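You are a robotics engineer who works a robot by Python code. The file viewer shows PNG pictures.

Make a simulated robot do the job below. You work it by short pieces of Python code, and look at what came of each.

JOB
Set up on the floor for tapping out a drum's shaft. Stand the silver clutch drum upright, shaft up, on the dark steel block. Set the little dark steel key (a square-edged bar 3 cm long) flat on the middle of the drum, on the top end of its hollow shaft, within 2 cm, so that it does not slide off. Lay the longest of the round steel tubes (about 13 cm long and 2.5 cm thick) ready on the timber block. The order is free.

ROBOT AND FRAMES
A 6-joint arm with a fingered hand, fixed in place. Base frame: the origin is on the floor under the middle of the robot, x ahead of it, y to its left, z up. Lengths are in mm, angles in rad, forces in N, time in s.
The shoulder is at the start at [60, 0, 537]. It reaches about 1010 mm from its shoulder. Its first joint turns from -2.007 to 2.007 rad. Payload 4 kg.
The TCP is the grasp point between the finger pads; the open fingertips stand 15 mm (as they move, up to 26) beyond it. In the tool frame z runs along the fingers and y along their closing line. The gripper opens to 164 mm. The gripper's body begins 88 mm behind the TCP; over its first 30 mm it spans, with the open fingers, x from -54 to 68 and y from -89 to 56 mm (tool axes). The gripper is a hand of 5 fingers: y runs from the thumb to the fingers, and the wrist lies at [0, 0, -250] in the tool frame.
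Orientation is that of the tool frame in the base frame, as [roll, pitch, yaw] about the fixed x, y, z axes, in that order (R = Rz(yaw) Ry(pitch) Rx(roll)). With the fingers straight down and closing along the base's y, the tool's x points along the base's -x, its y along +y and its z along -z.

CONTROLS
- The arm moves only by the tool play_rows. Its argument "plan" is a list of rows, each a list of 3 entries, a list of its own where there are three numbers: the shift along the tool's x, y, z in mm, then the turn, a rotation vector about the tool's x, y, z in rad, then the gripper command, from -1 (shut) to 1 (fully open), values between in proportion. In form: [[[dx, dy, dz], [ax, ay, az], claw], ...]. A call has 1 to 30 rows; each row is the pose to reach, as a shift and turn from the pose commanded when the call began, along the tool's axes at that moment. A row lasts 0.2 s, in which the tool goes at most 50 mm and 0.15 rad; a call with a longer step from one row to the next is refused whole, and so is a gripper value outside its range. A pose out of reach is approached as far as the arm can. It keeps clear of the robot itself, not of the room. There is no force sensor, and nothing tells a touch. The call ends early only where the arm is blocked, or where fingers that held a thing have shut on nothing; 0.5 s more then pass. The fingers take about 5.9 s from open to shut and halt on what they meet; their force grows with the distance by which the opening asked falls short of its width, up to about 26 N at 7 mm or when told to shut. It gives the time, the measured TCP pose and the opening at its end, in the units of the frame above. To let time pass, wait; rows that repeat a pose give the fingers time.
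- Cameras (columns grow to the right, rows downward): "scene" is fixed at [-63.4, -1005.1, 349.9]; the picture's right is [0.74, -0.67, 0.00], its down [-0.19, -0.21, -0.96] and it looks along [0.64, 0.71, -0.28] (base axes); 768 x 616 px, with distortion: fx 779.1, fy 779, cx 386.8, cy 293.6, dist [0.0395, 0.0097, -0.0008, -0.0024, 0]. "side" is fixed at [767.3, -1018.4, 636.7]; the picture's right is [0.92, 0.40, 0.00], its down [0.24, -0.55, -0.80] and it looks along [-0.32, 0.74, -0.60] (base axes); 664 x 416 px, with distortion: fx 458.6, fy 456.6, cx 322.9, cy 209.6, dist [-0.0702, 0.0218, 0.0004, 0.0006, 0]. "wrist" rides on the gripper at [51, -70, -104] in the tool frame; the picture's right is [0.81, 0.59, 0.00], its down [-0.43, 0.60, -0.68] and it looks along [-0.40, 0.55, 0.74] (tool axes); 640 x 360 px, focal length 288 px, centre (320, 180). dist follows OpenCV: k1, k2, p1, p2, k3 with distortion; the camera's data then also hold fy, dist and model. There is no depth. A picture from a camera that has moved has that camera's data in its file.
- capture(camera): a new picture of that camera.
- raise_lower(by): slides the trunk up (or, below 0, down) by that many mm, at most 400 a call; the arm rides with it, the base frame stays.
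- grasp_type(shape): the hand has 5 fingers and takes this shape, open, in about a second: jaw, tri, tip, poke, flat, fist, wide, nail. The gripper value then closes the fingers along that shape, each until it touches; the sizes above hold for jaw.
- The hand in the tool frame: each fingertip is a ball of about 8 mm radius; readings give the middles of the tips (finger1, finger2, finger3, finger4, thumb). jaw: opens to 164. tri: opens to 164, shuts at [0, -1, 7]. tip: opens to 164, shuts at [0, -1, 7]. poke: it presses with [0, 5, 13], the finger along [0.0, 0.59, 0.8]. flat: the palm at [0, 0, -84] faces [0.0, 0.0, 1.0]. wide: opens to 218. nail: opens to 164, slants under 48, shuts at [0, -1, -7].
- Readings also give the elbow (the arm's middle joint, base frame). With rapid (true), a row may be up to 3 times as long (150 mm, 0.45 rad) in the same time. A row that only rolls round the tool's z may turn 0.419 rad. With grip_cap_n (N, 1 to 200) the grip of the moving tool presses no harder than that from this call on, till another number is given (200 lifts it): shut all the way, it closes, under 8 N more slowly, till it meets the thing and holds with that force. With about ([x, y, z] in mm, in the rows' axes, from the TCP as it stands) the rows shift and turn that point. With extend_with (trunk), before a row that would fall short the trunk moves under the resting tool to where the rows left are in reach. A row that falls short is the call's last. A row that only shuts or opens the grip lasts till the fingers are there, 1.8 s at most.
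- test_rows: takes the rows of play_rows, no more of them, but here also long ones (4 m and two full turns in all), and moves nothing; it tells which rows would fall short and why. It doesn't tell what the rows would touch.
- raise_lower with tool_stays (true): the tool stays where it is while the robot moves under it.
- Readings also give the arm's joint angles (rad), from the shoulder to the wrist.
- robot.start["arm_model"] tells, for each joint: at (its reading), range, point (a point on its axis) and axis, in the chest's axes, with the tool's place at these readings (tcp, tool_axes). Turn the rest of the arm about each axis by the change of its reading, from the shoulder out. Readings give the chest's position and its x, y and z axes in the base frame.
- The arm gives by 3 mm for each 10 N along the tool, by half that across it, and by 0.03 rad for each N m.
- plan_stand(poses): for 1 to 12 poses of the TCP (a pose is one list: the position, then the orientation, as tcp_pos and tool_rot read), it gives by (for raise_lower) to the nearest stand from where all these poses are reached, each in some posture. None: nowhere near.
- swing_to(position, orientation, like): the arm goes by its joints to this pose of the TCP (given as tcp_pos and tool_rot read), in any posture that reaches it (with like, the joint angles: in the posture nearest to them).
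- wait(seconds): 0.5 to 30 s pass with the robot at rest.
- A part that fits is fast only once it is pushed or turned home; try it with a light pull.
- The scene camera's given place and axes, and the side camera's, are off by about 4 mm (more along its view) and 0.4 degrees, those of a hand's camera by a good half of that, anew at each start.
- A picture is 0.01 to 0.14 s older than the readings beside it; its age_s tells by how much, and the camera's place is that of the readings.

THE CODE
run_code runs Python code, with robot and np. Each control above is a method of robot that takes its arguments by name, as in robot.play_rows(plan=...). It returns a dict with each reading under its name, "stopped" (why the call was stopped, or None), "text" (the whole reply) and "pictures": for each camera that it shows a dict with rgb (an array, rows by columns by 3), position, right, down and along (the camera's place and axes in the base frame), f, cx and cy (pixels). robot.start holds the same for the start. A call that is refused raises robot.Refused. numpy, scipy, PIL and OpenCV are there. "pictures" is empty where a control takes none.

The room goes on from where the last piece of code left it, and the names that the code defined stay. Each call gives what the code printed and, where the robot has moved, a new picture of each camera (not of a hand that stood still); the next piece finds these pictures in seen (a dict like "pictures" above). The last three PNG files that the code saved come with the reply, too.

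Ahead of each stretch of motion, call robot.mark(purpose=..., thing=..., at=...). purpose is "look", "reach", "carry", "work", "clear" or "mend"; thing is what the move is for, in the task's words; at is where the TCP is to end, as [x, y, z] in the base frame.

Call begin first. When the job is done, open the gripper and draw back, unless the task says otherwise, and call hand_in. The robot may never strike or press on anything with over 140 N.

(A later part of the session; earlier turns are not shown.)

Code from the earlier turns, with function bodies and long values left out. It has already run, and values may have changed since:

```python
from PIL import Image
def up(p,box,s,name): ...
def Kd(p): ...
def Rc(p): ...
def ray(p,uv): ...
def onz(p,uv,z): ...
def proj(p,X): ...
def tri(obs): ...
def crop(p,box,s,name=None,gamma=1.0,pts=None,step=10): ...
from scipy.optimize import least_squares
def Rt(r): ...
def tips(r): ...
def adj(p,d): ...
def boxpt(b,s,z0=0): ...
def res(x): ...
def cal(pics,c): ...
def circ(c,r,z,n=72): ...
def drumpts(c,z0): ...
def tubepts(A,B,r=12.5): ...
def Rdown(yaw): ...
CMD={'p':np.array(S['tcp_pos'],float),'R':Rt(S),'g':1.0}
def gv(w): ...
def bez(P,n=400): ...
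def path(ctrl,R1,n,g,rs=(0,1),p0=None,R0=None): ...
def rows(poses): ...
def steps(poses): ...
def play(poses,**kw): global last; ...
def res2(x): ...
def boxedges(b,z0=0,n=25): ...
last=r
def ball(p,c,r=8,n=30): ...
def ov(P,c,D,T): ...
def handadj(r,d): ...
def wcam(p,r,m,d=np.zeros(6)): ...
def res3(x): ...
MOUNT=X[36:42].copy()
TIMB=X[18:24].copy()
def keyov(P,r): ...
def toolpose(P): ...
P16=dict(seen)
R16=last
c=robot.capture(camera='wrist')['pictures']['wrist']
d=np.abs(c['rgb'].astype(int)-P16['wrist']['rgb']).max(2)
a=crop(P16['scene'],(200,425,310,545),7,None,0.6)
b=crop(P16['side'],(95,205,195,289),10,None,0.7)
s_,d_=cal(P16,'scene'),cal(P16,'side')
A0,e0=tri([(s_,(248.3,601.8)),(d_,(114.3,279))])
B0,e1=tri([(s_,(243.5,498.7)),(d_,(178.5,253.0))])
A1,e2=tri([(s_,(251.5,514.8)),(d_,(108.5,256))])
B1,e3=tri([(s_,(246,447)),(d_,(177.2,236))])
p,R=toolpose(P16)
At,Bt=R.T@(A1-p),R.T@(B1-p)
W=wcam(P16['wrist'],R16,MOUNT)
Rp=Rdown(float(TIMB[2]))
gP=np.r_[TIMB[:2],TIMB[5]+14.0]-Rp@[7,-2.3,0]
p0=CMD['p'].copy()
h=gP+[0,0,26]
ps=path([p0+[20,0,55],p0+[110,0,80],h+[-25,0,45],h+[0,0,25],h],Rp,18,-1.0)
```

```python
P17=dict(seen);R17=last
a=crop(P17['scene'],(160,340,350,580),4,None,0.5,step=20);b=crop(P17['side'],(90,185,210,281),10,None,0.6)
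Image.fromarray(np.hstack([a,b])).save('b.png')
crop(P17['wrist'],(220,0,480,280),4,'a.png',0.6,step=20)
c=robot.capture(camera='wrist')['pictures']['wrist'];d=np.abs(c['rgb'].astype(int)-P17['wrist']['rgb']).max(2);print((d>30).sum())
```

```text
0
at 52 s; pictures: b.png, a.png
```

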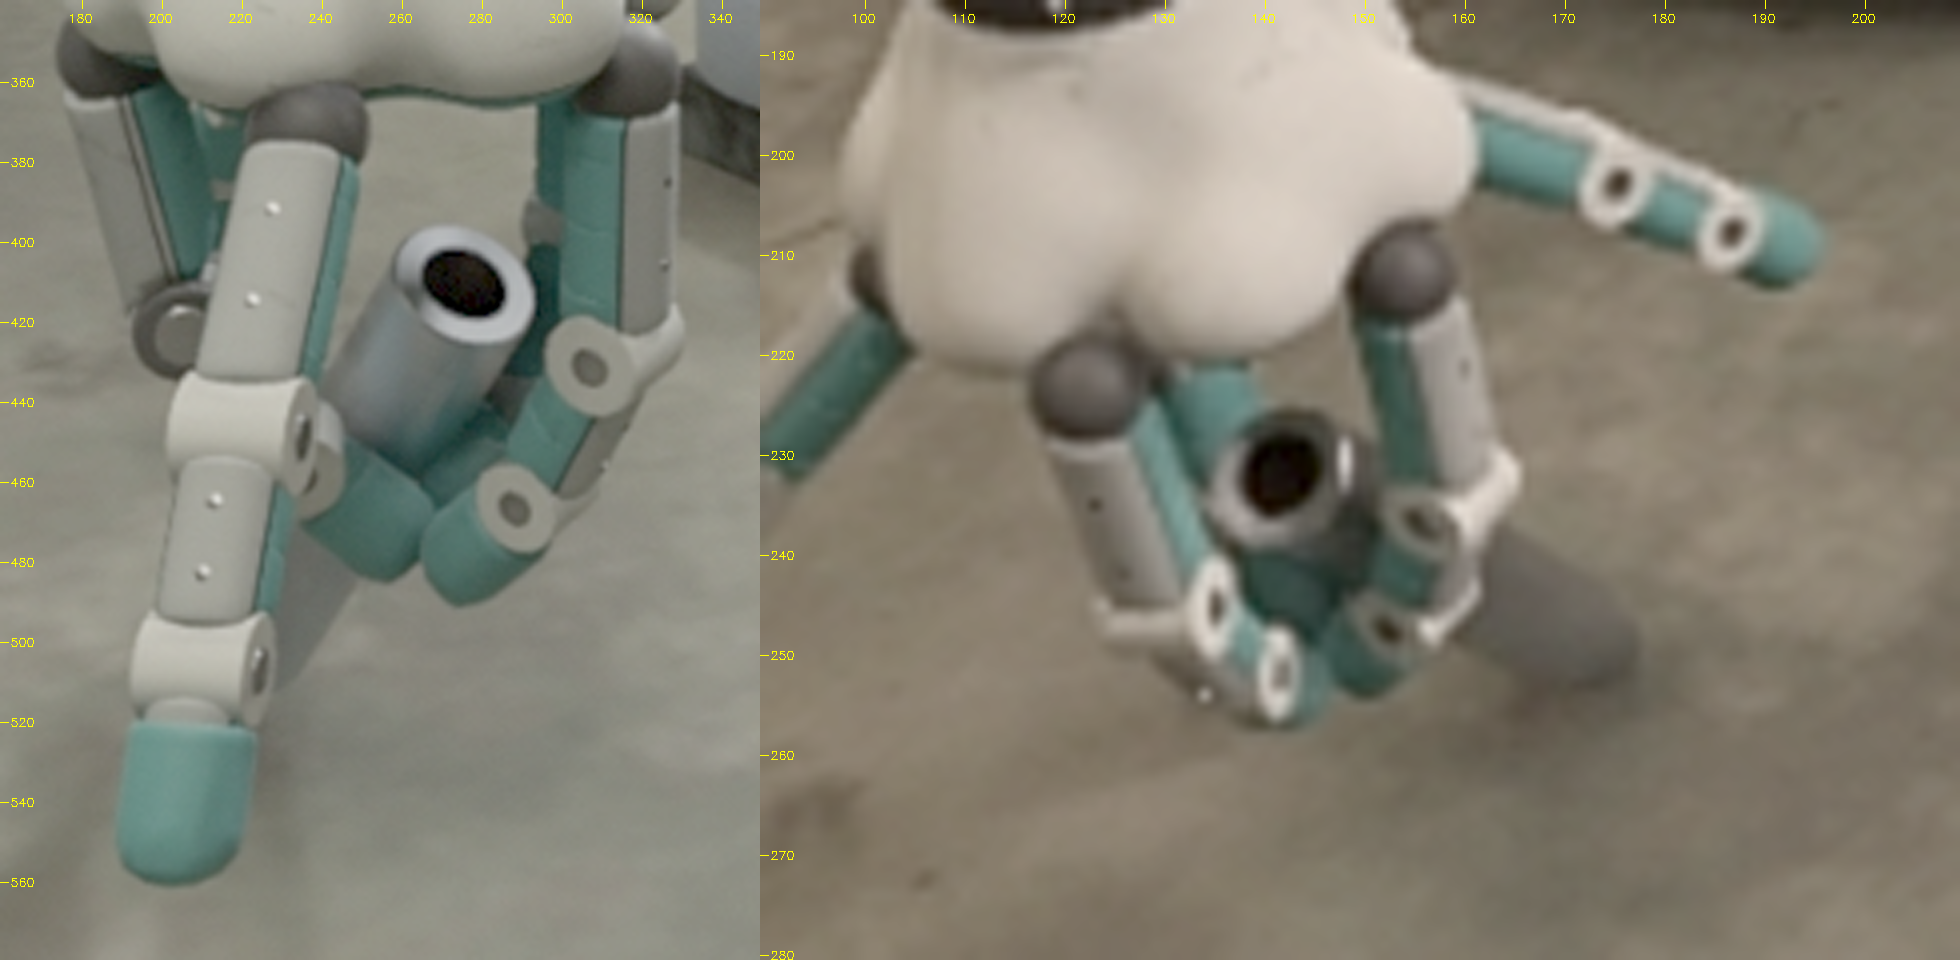

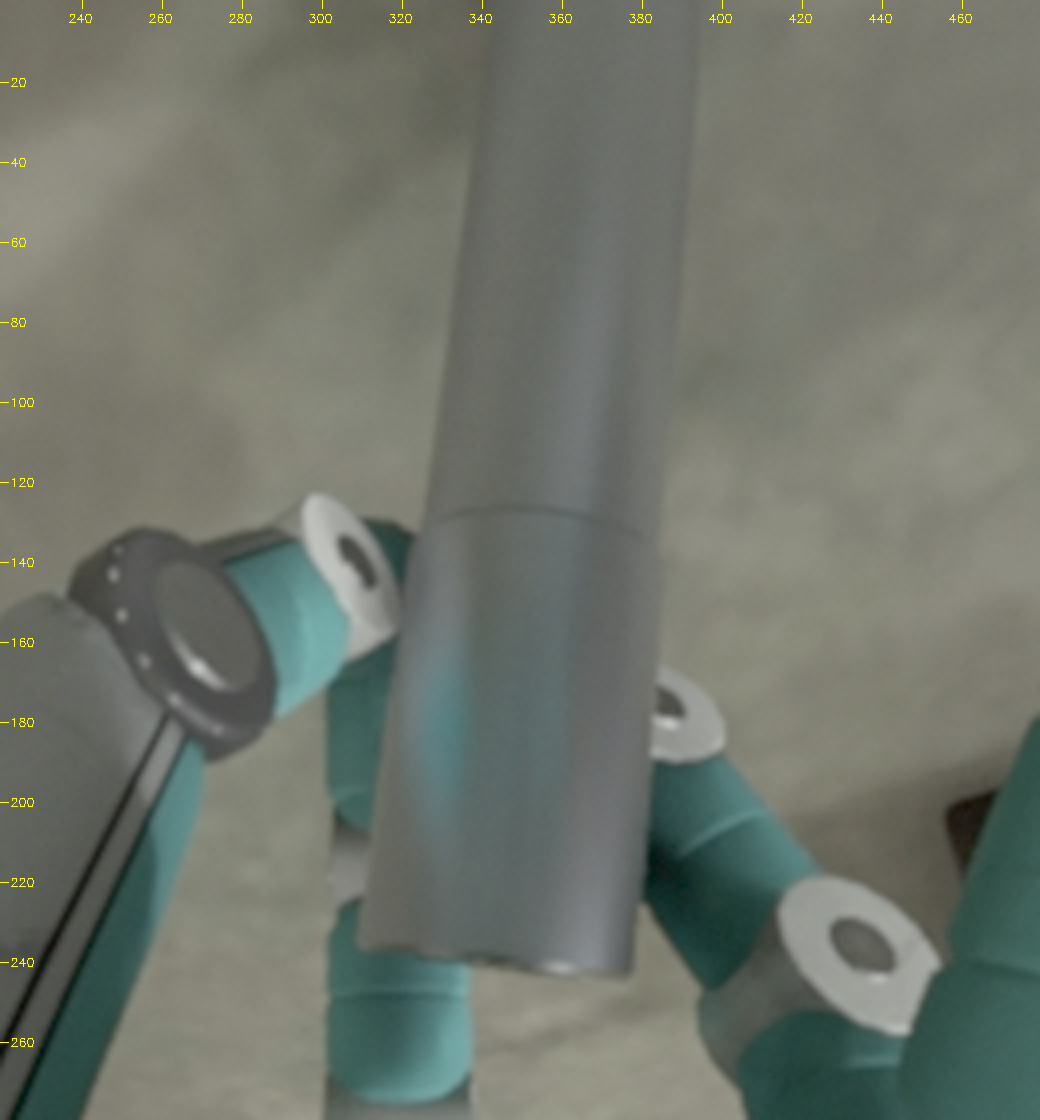

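```python
s_,d_=cal(P17,'scene'),cal(P17,'side');W=wcam(P17['wrist'],R17,MOUNT);p,R=toolpose(P17)
A2,e=tri([(s_,(275.5,410.5)),(d_,(141.5,232)),(W,(343.5,240))]);print(A2,e)
def f(x):
    d=np.array([np.cos(x[0])*np.cos(x[1]),np.sin(x[0])*np.cos(x[1]),-np.sin(x[1])]);Bq=A2+131*d
    a,b=proj(W,[A2,Bq]);n=(b-a)/np.linalg.norm(b-a);n=np.array([-n[1],n[0]])
    return np.r_[proj(d_,Bq)[0]-(172.7,249),n@(np.array([368,5])-a)/2,n@(np.array([355,132])-a)/2]
o=least_squares(f,[1.9,0.8]);x=o.x;d=np.array([np.cos(x[0])*np.cos(x[1]),np.sin(x[0])*np.cos(x[1]),-np.sin(x[1])]);B2=A2+131*d
print(x,o.fun,B2,'lowest',B2[2]-9.5*np.cos(x[1]),'tool',R.T@(A2-p),R.T@(B2-p),p)
a=crop(P17['scene'],(160,340,350,580),4,None,0.5,proj(s_,tubepts(A2,B2)),step=20);b=crop(P17['side'],(90,185,210,281),10,None,0.6,proj(d_,tubepts(A2,B2)))
Image.fromarray(np.hstack([a,b])).save('b.png')
```

```text
[ 211.217 -567.284  112.844] [0.36124665797110056, 0.5420109417209101, 0.5098934626229332]
[1.76  0.954] [0.66  0.019 0.169 0.361] [ 196.955 -492.884    5.97 ] lowest 0.47598783725910376 tool [  2.51   10.873 -38.704] [ 59.314 -38.946  68.299] [ 200.545 -563.874   74.147]
at 52 s; pictures: b.png
```

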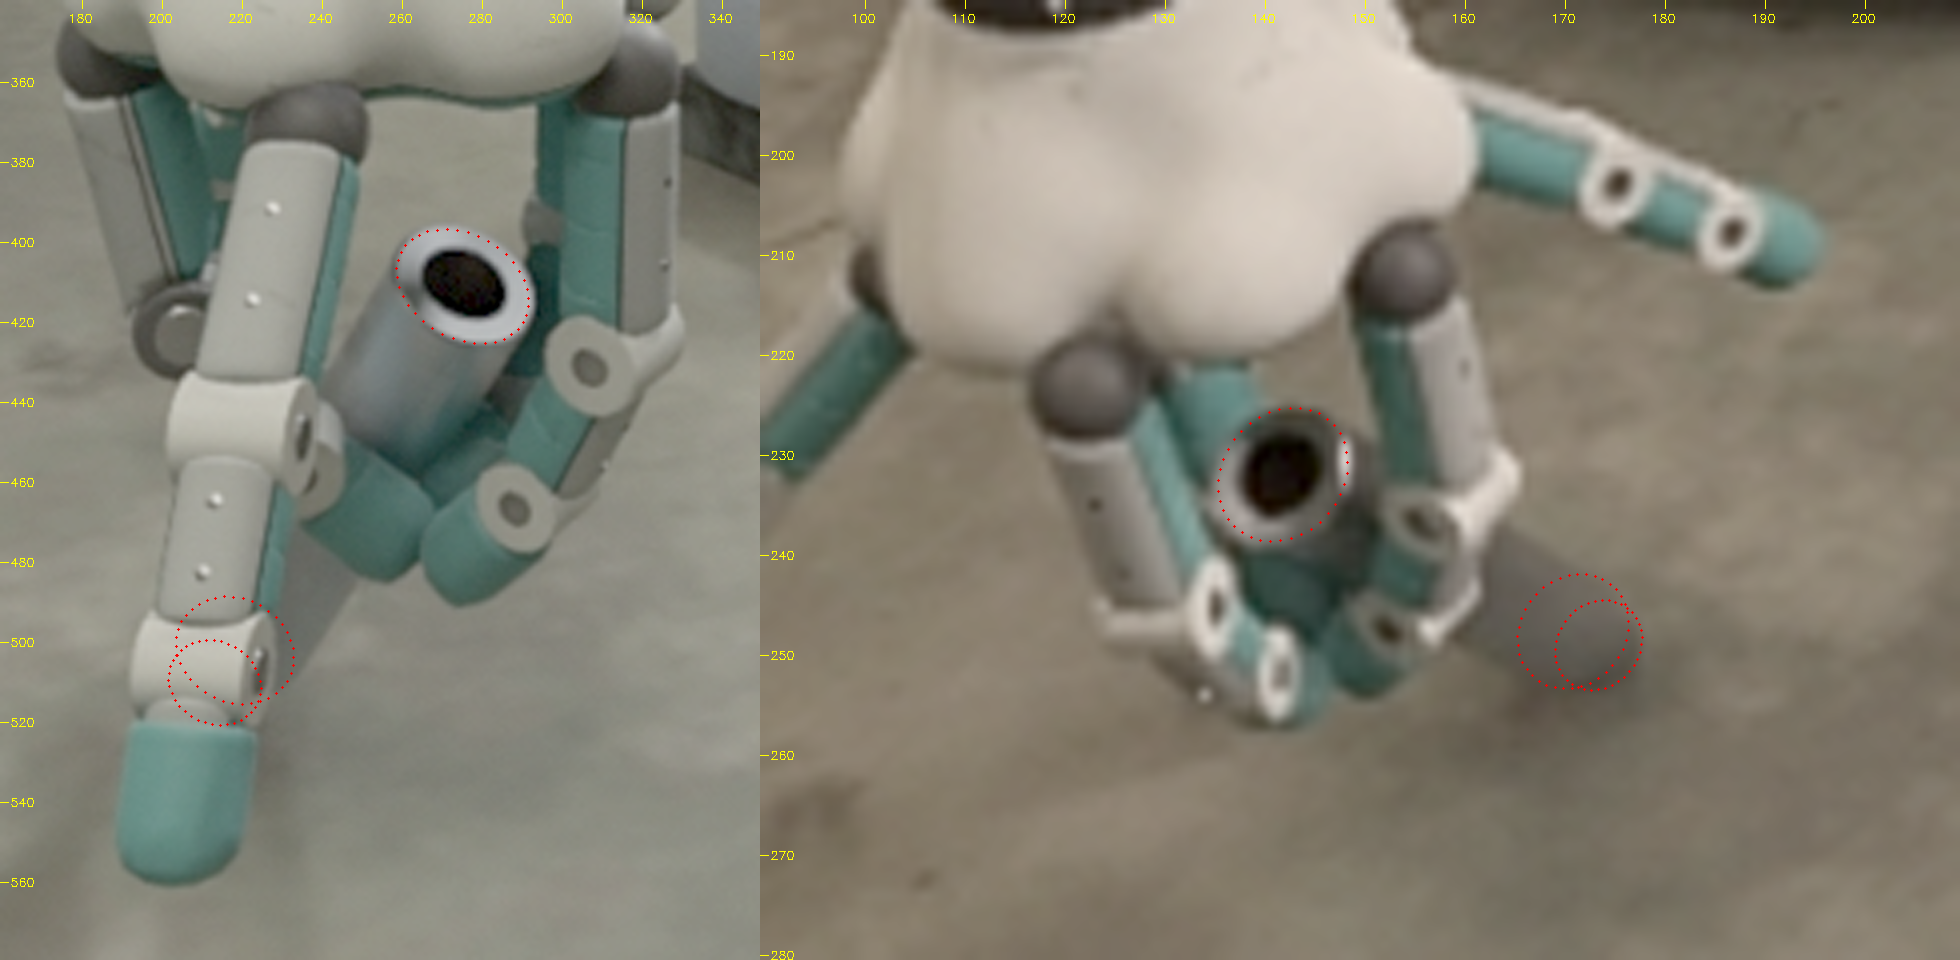

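```python
CMD.update(p=np.array([200.0,-563.2,74.3]),R=Rt(R17),g=-1.0)
g=np.array([201.2,-578.5,19.0])
robot.mark(purpose='mend',thing='longest round steel tube',at=g.tolist())
ps=path([[200.5,-570,55],g],Rdown(1.62),14,-1.0,rs=(0,0.65))
print(steps(ps));r=play(ps)
```

```text
(np.float64(6.109671738862341), 0.09537280381790218)
t: 55.3
tcp_pos: [202.9, -577.9, 20.4]
tool_rot: [3.141, -0.005, 1.619]
grip_width: 0.1
shape: tri
fingertips: [[100.0, -33.0, -0.5], [5.8, 8.3, 7.8], [-7.2, 7.3, 8.0], [-87.2, -28.7, 6.4], [0.1, -0.8, 6.1]]
joint angles: [1.33, 1.299, 0.0, 1.286, 0.002, 0.559, -1.382]
elbow: [140.8, -338.8, 595.0]
joints allow a turn about the tool's z of: [4.363, -1.571]
trunk travel left (down, up): [-65.0, 925.0]
chest position: [1.0, -1.7, 535.5]
chest axes: [[1.0, 0.0, -0.0003], [0.0, 1.0, 0.0018], [0.0003, -0.0018, 1.0]]
cmd [ 201.2 -578.5   19. ]
at 55 s; pictures: scene, wrist, side
```

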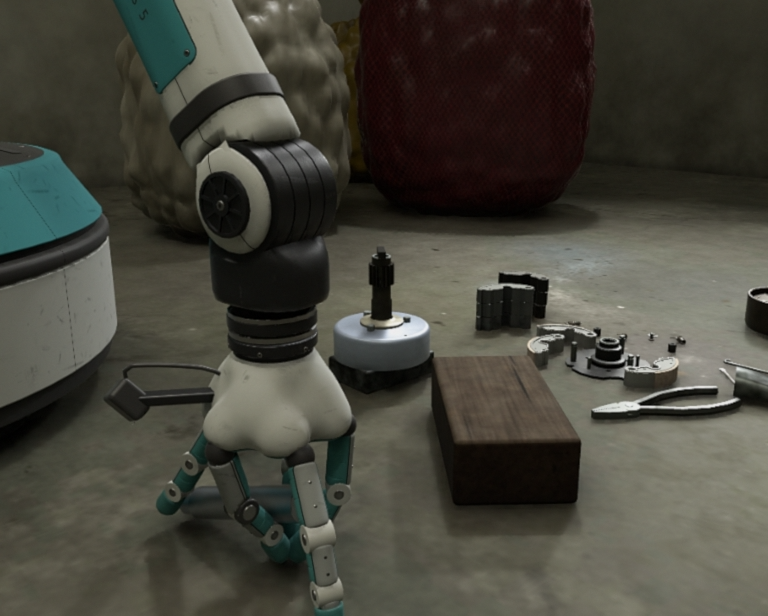

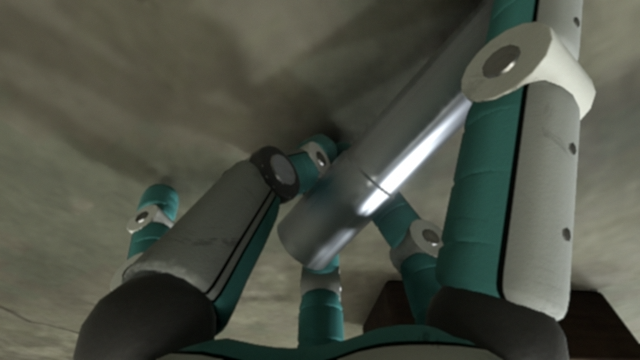

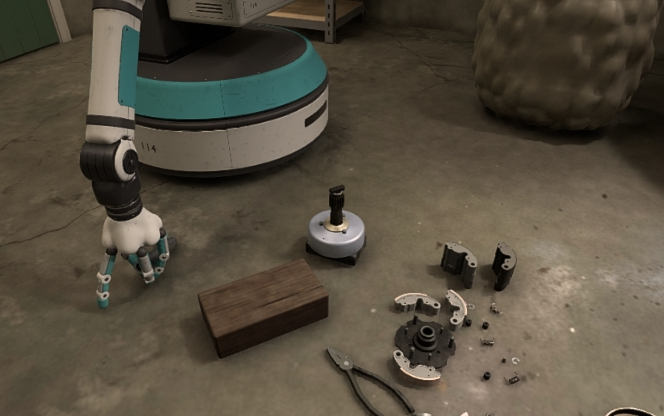

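```python
P18=dict(seen);R18=last
s_,d_=cal(P18,'scene'),cal(P18,'side');W=wcam(P18['wrist'],R18,MOUNT);p,R=toolpose(P18)
Bq=np.array([197,-493,9.]);d=p+R@[0,0,-21]-Bq;d/=np.linalg.norm(d);Aq=Bq+131*d
a=crop(P18['scene'],(150,440,370,600),5,None,0.5,proj(s_,tubepts(Aq,Bq)),step=20);b=crop(P18['side'],(110,220,190,300),10,None,0.6,proj(d_,tubepts(Aq,Bq)))
Image.fromarray(np.hstack([a,b])).save('b.png')
crop(P18['wrist'],(240,0,540,300),4,'a.png',0.6,proj(W,tubepts(Aq,Bq)),step=20)
print(p,R.T@(Aq-p),R.T@(Bq-p))
```

```text
[ 201.907 -579.141   18.836] [-36.989   0.272 -34.326] [86.25  -0.633 10.097]
at 55 s; pictures: b.png, a.png
```

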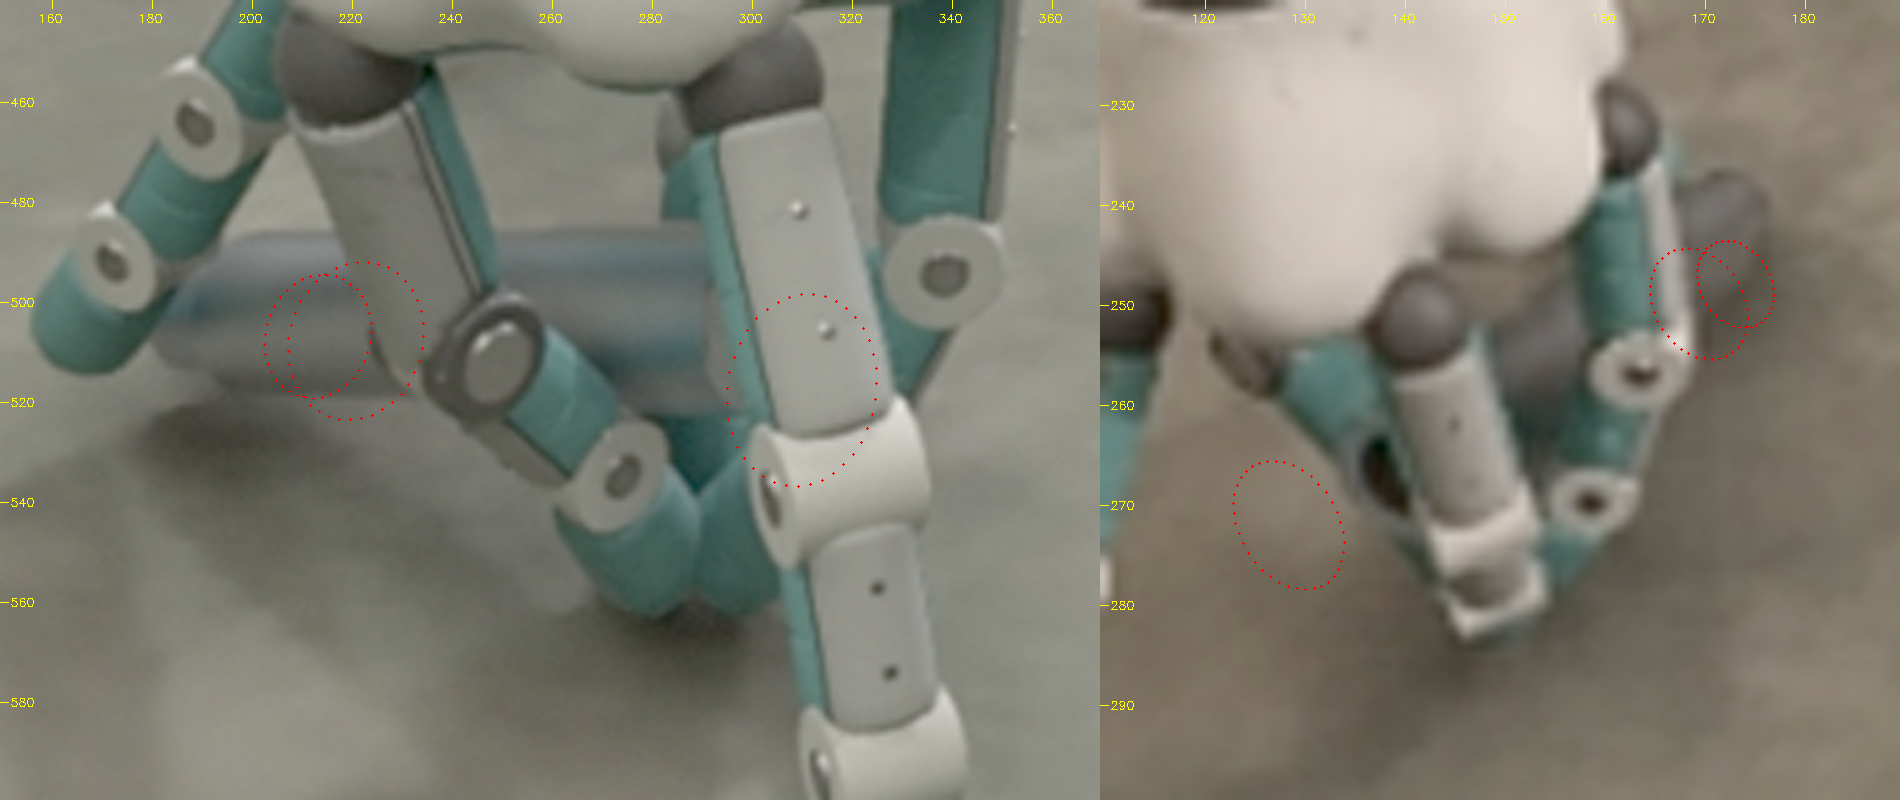

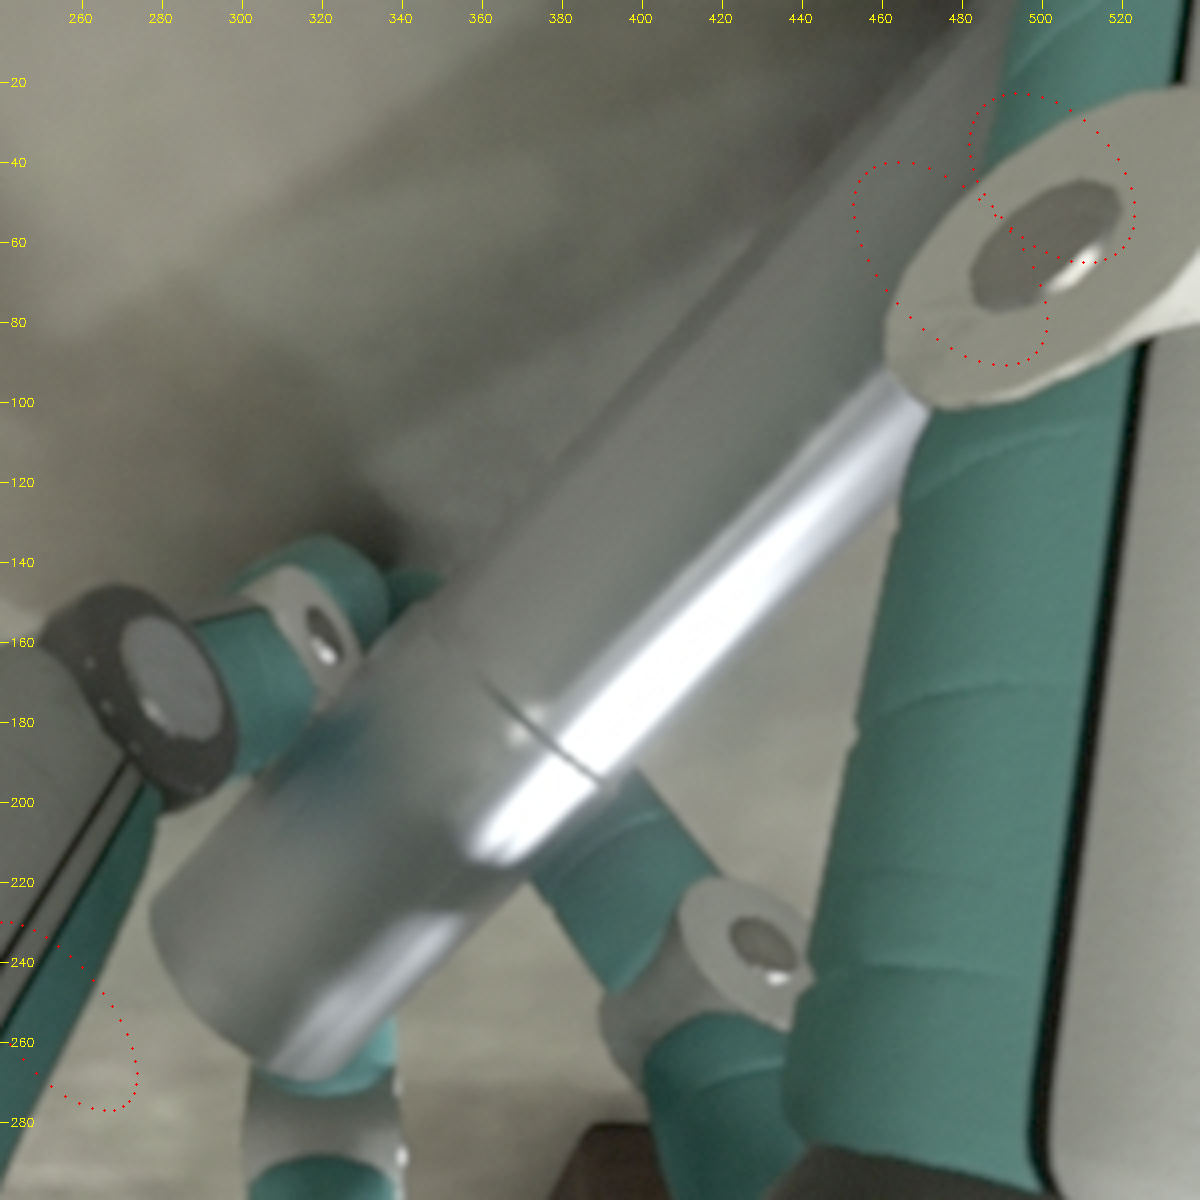

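```python
p0=CMD['p'].copy()
robot.mark(purpose='mend',thing='longest round steel tube',at=p0.tolist())
r=play(path([p0+[0,0,-1]],Rdown(1.70),10,lambda t:gv(10+30*t)))
```

```text
t: 57.8
tcp_pos: [200.8, -579.1, 18.6]
tool_rot: [-3.141, -0.002, 1.7]
grip_width: 42.0
shape: tri
fingertips: [[109.2, -35.1, -6.3], [16.1, 23.5, 6.1], [-15.2, 21.3, 5.5], [-112.7, -37.0, -11.3], [-0.5, -26.1, 5.2]]
joint angles: [1.332, 1.299, 0.0, 1.292, -0.002, 0.552, -1.459]
elbow: [140.8, -338.8, 595.0]
joints allow a turn about the tool's z of: [4.363, -1.571]
trunk travel left (down, up): [-65.0, 925.0]
chest position: [0.9, -1.6, 535.5]
chest axes: [[1.0, 0.0, -0.0003], [0.0, 1.0, 0.0017], [0.0003, -0.0017, 1.0]]
cmd [ 201.2 -578.5   18. ]
at 58 s; pictures: scene, wrist, side
```

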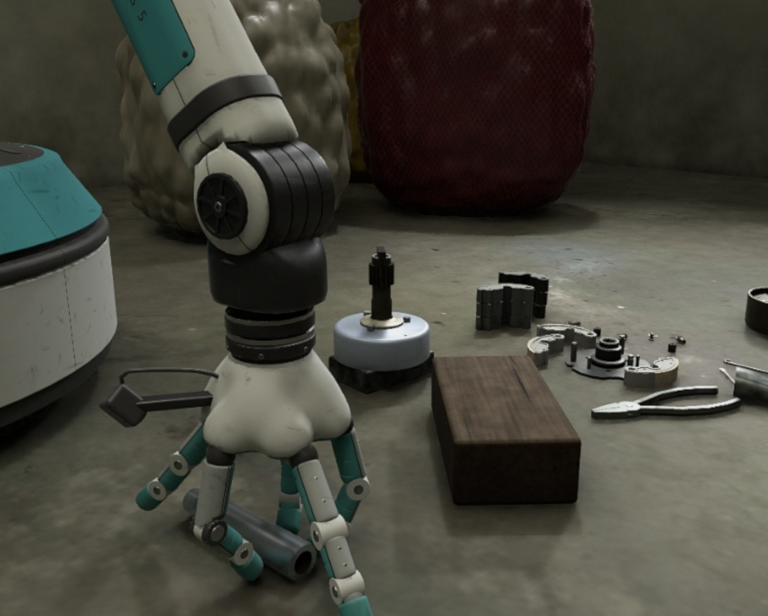

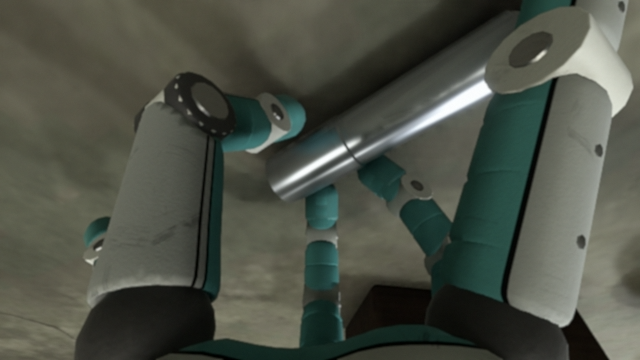

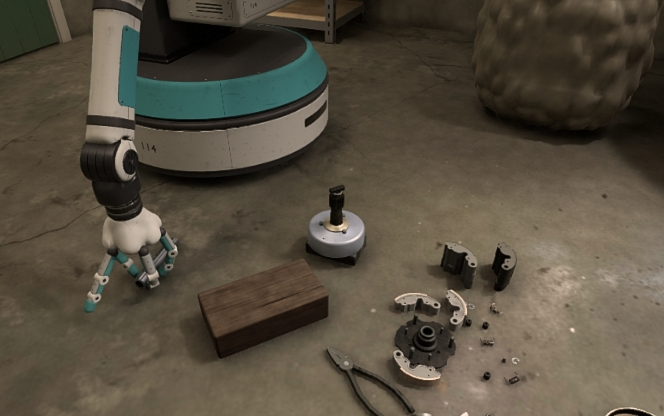

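```python
P19=dict(seen);R19=last
s_,d_=cal(P19,'scene'),cal(P19,'side');W=wcam(P19['wrist'],R19,MOUNT);p,R=toolpose(P19)
A3=onz(s_,(302.8,563),12.8);u=np.array([np.cos(1.70),np.sin(1.70),0]);B3=A3+131*u;B3[2]=12
print(p,A3,R.T@(A3-p),R.T@(B3-p))
a=crop(P19['scene'],(165,470,335,600),7,None,0.5,proj(s_,tubepts(A3,B3)));b=crop(P19['side'],(115,215,195,306),10,None,0.6,proj(d_,tubepts(A3,B3)))
Image.fromarray(np.hstack([a,b])).save('b.png')
crop(P19['wrist'],(240,0,560,240),4,'a.png',0.6,proj(W,tubepts(A3,B3)),step=20)
```

```text
[ 200.669 -578.722   18.446] [ 203.668 -606.302   12.8  ] [-27.732  -0.631   5.656] [103.265  -0.355   6.409]
at 58 s; pictures: b.png, a.png
```

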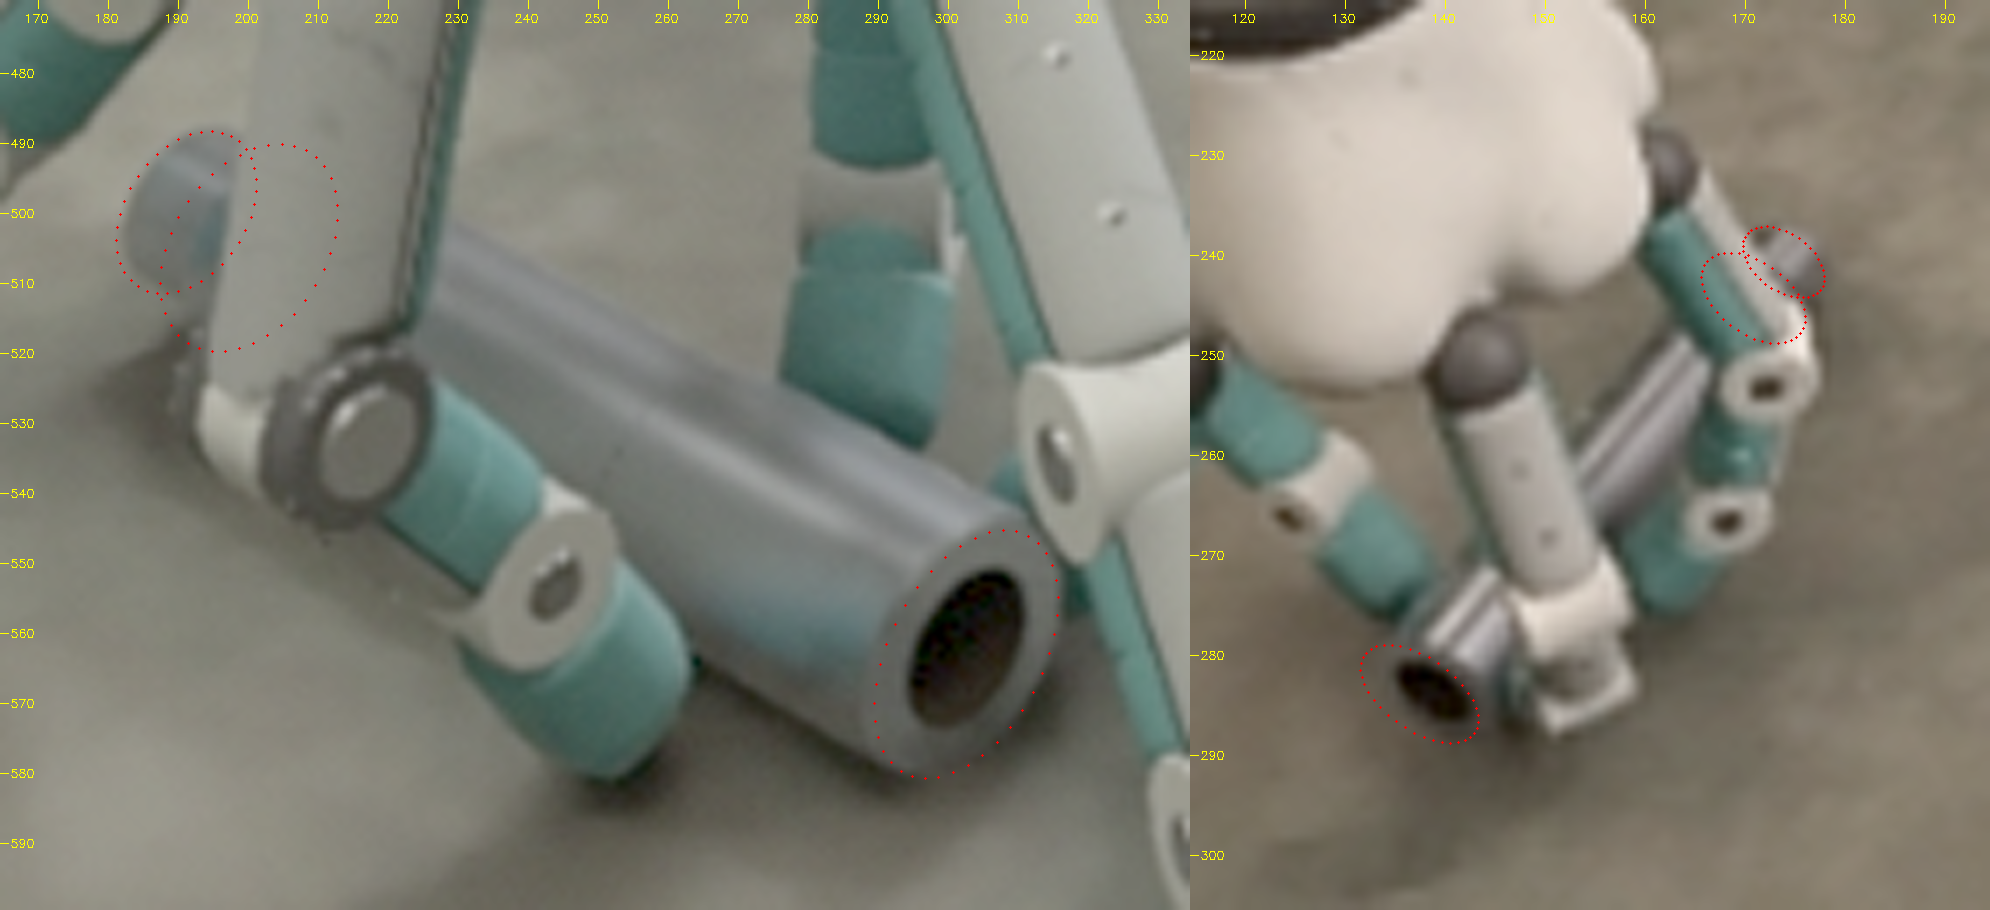

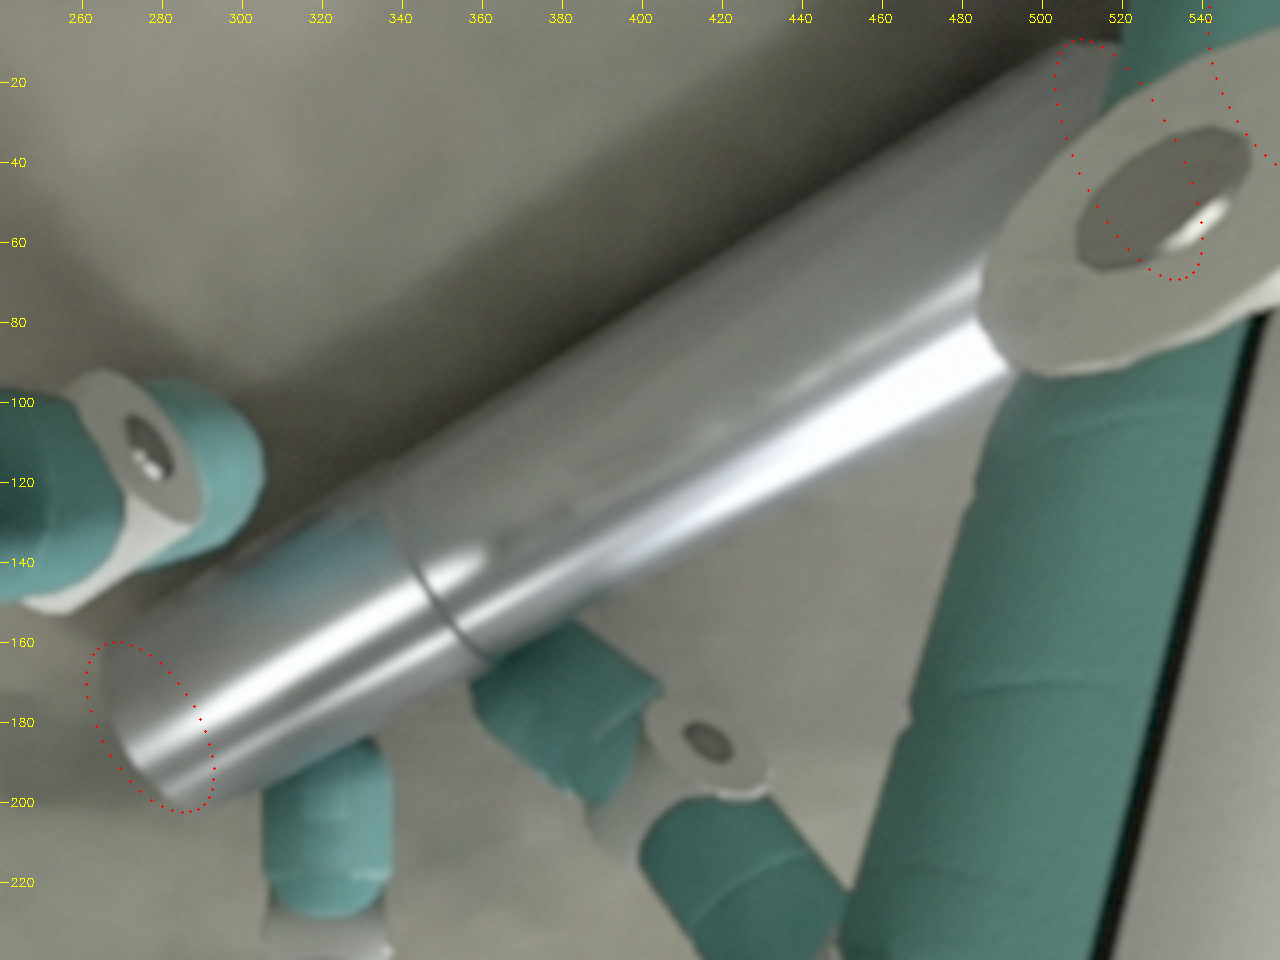

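```python
g=CMD['p']+CMD['R']@[37,1.5,0];g[2]=18.8
robot.mark(purpose='mend',thing='longest round steel tube',at=g.tolist())
p0=CMD['p'].copy()
r=play(path([p0+CMD['R']@[6,2.5,-1],g],CMD['R'],6,gv(46)))
r=play([(g,CMD['R'],-1.0)],grip_cap_n=12)
```

```text
t: 59.8
tcp_pos: [197.6, -542.2, 21.9]
tool_rot: [-3.141, -0.002, 1.7]
grip_width: 45.3
shape: tri
fingertips: [[110.7, -35.5, -9.2], [17.2, 24.2, 6.7], [-17.5, 25.0, 7.4], [-112.4, -35.3, -10.2], [0.0, -31.4, 6.8]]
joint angles: [1.321, 1.229, 0.0, 1.457, -0.002, 0.456, -1.447]
elbow: [144.9, -334.4, 619.8]
joints allow a turn about the tool's z of: [4.363, -1.571]
trunk travel left (down, up): [-65.0, 925.0]
chest position: [0.9, -1.5, 535.5]
chest axes: [[1.0, 0.0, -0.0003], [0.0, 1.0, 0.0016], [0.0003, -0.0016, 1.0]]
cmd [ 197.92  -541.615   18.8  ]
t: 61.5
tcp_pos: [197.8, -542.2, 21.4]
tool_rot: [3.141, -0.002, 1.7]
grip_width: 26.8
shape: tri
fingertips: [[102.4, -33.4, -2.1], [11.1, 16.0, 6.6], [-11.2, 16.2, 6.1], [-101.0, -33.3, -0.4], [0.1, -20.9, 6.6]]
joint angles: [1.321, 1.23, 0.0, 1.456, -0.002, 0.457, -1.449]
elbow: [144.7, -334.5, 615.5]
joints allow a turn about the tool's z of: [4.363, -1.571]
trunk travel left (down, up): [-65.0, 925.0]
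chest position: [1.0, -1.6, 535.5]
chest axes: [[1.0, 0.0, -0.0003], [0.0, 1.0, 0.0017], [0.0003, -0.0017, 1.0]]
cmd [ 197.92  -541.615   18.8  ]
at 61 s; pictures: scene, wrist, side
```

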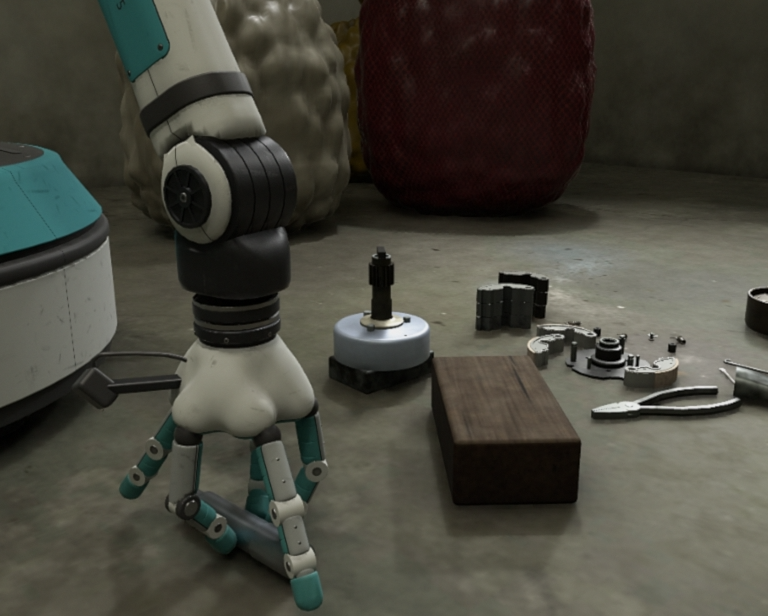

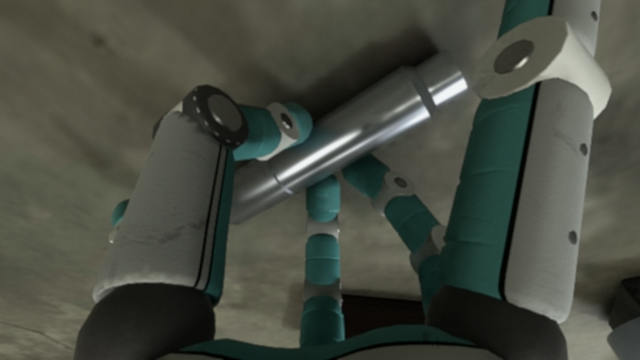

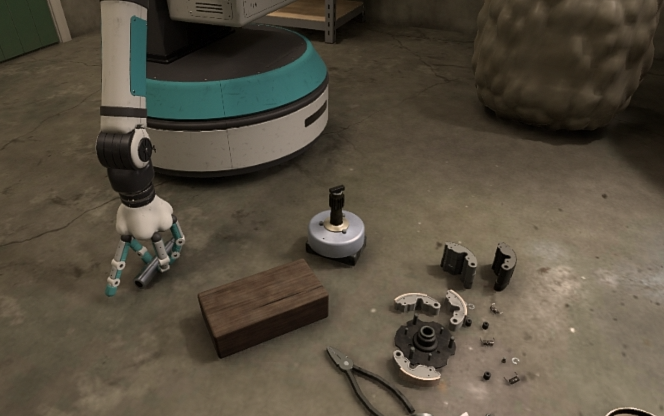

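```python
P20=dict(seen);R20=last
s_,d_=cal(P20,'scene'),cal(P20,'side');W=wcam(P20['wrist'],R20,MOUNT);p,R=toolpose(P20);T=np.array(R20['fingertips'])@R.T+p
print(p,T,R.T@(A3-p),R.T@(B3-p))
a=crop(P20['scene'],(165,470,335,600),7,None,0.5,ov(P20,'scene',tubepts(A3,B3),T));b=crop(P20['side'],(115,215,195,306),10,None,0.6,ov(P20,'side',tubepts(A3,B3),T))
Image.fromarray(np.hstack([a,b])).save('b.png')
crop(P20['wrist'],(210,30,490,260),5,'a.png',0.6,proj(W,np.vstack([tubepts(A3,B3)]+[ball(W,t) for t in T[[1,2,4]]])),step=20)
```

```text
[ 198.393 -541.049   20.32 ] [[ 152.043 -443.824   22.563]
 [ 212.81  -527.971   13.694]
 [ 215.891 -550.059   14.178]
 [ 178.427 -645.505   20.722]
 [ 177.641 -543.647   13.767]] [-65.393  -3.184   7.476] [65.607 -3.134  8.376]
at 61 s; pictures: b.png, a.png
```

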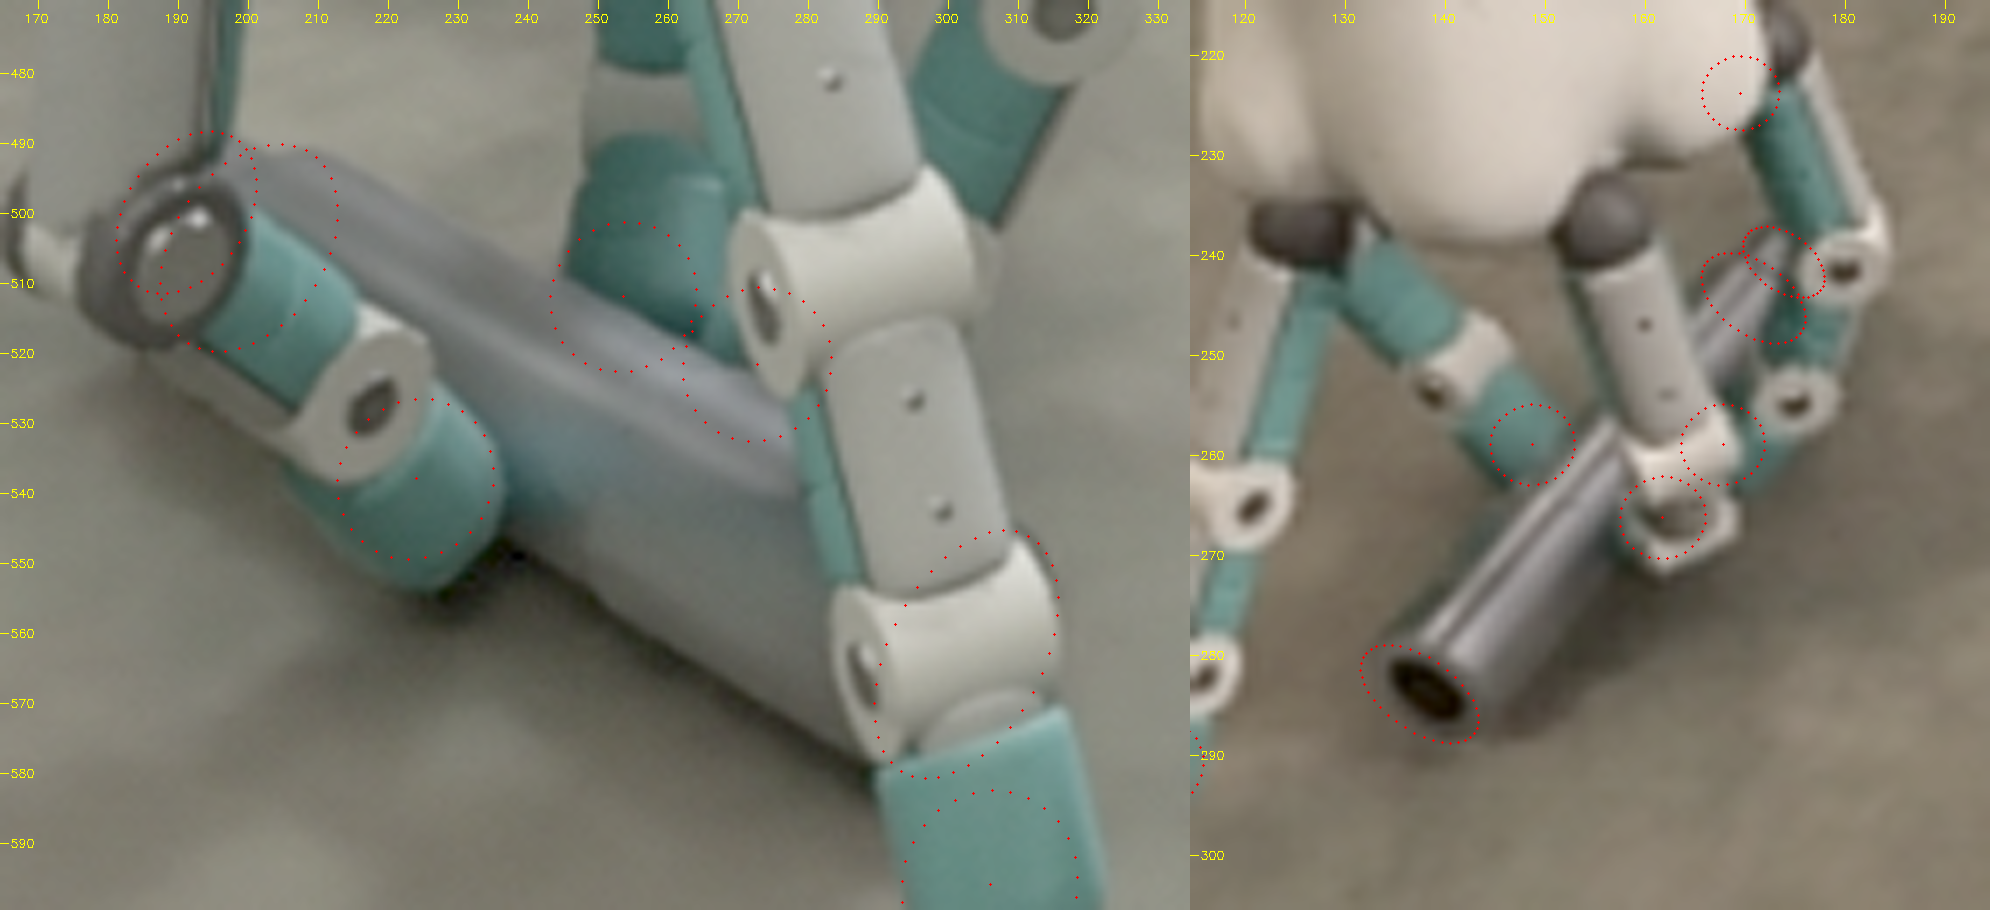

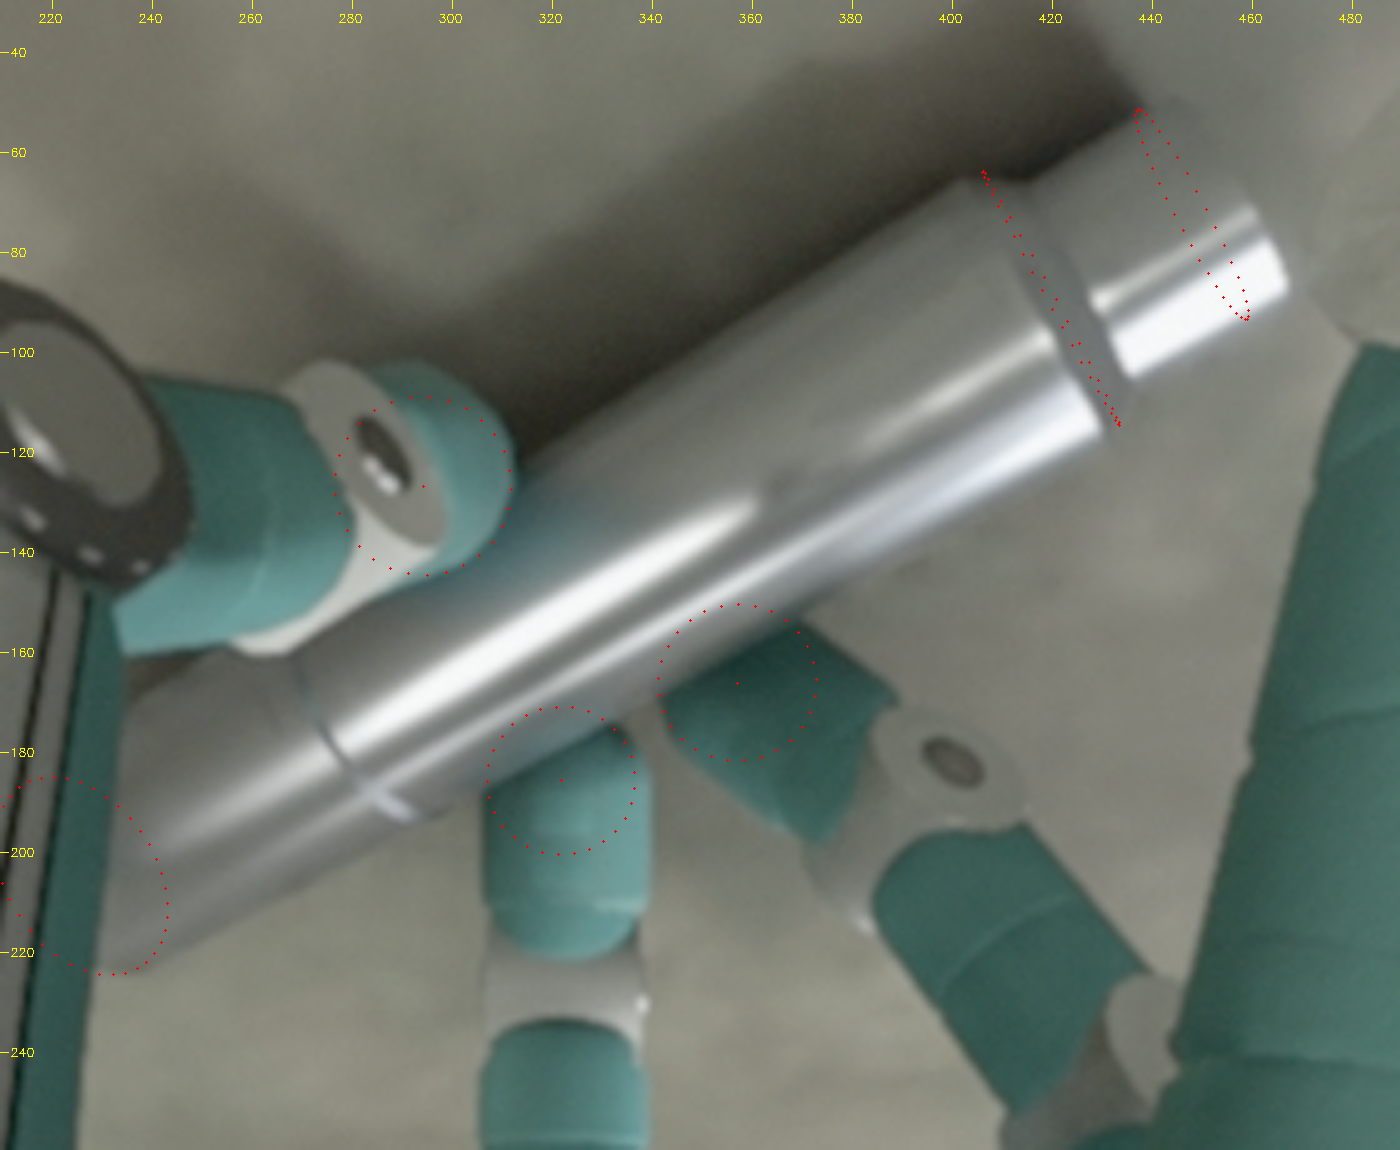

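```python
Rp=Rdown(float(TIMB[2]));gP=np.r_[TIMB[:2],TIMB[5]+19.0]-Rp@[2,-2.5,0]
robot.mark(purpose='carry',thing='longest round steel tube',at=gP.tolist())
p0=CMD['p'].copy()
ps=path([p0+[0,0,20],p0+[12,0,26],[240,-545,52]],Rdown(1.48),10,-1.0,rs=(0.3,1))
print(steps(ps));r=play(ps)
```

```text
(np.float64(8.76923118306686), 0.04682215743440229)
t: 64.0
tcp_pos: [238.8, -544.5, 51.5]
tool_rot: [-3.141, -0.001, 1.483]
grip_width: 26.3
shape: tri
fingertips: [[89.1, -27.9, 5.1], [10.5, 16.3, 6.5], [-12.2, 16.4, 5.7], [-93.8, -31.0, 3.9], [-0.2, -21.2, 5.6]]
joint angles: [1.253, 1.175, 0.0, 1.456, 0.0, 0.508, -1.164]
elbow: [164.5, -322.3, 635.3]
joints allow a turn about the tool's z of: [4.189, -1.745]
trunk travel left (down, up): [-65.0, 925.0]
chest position: [1.1, -1.6, 535.5]
chest axes: [[1.0, 0.0, -0.0005], [0.0, 1.0, 0.0018], [0.0005, -0.0018, 1.0]]
cmd [ 240. -545.   52.]
at 64 s; pictures: scene, wrist, side
```

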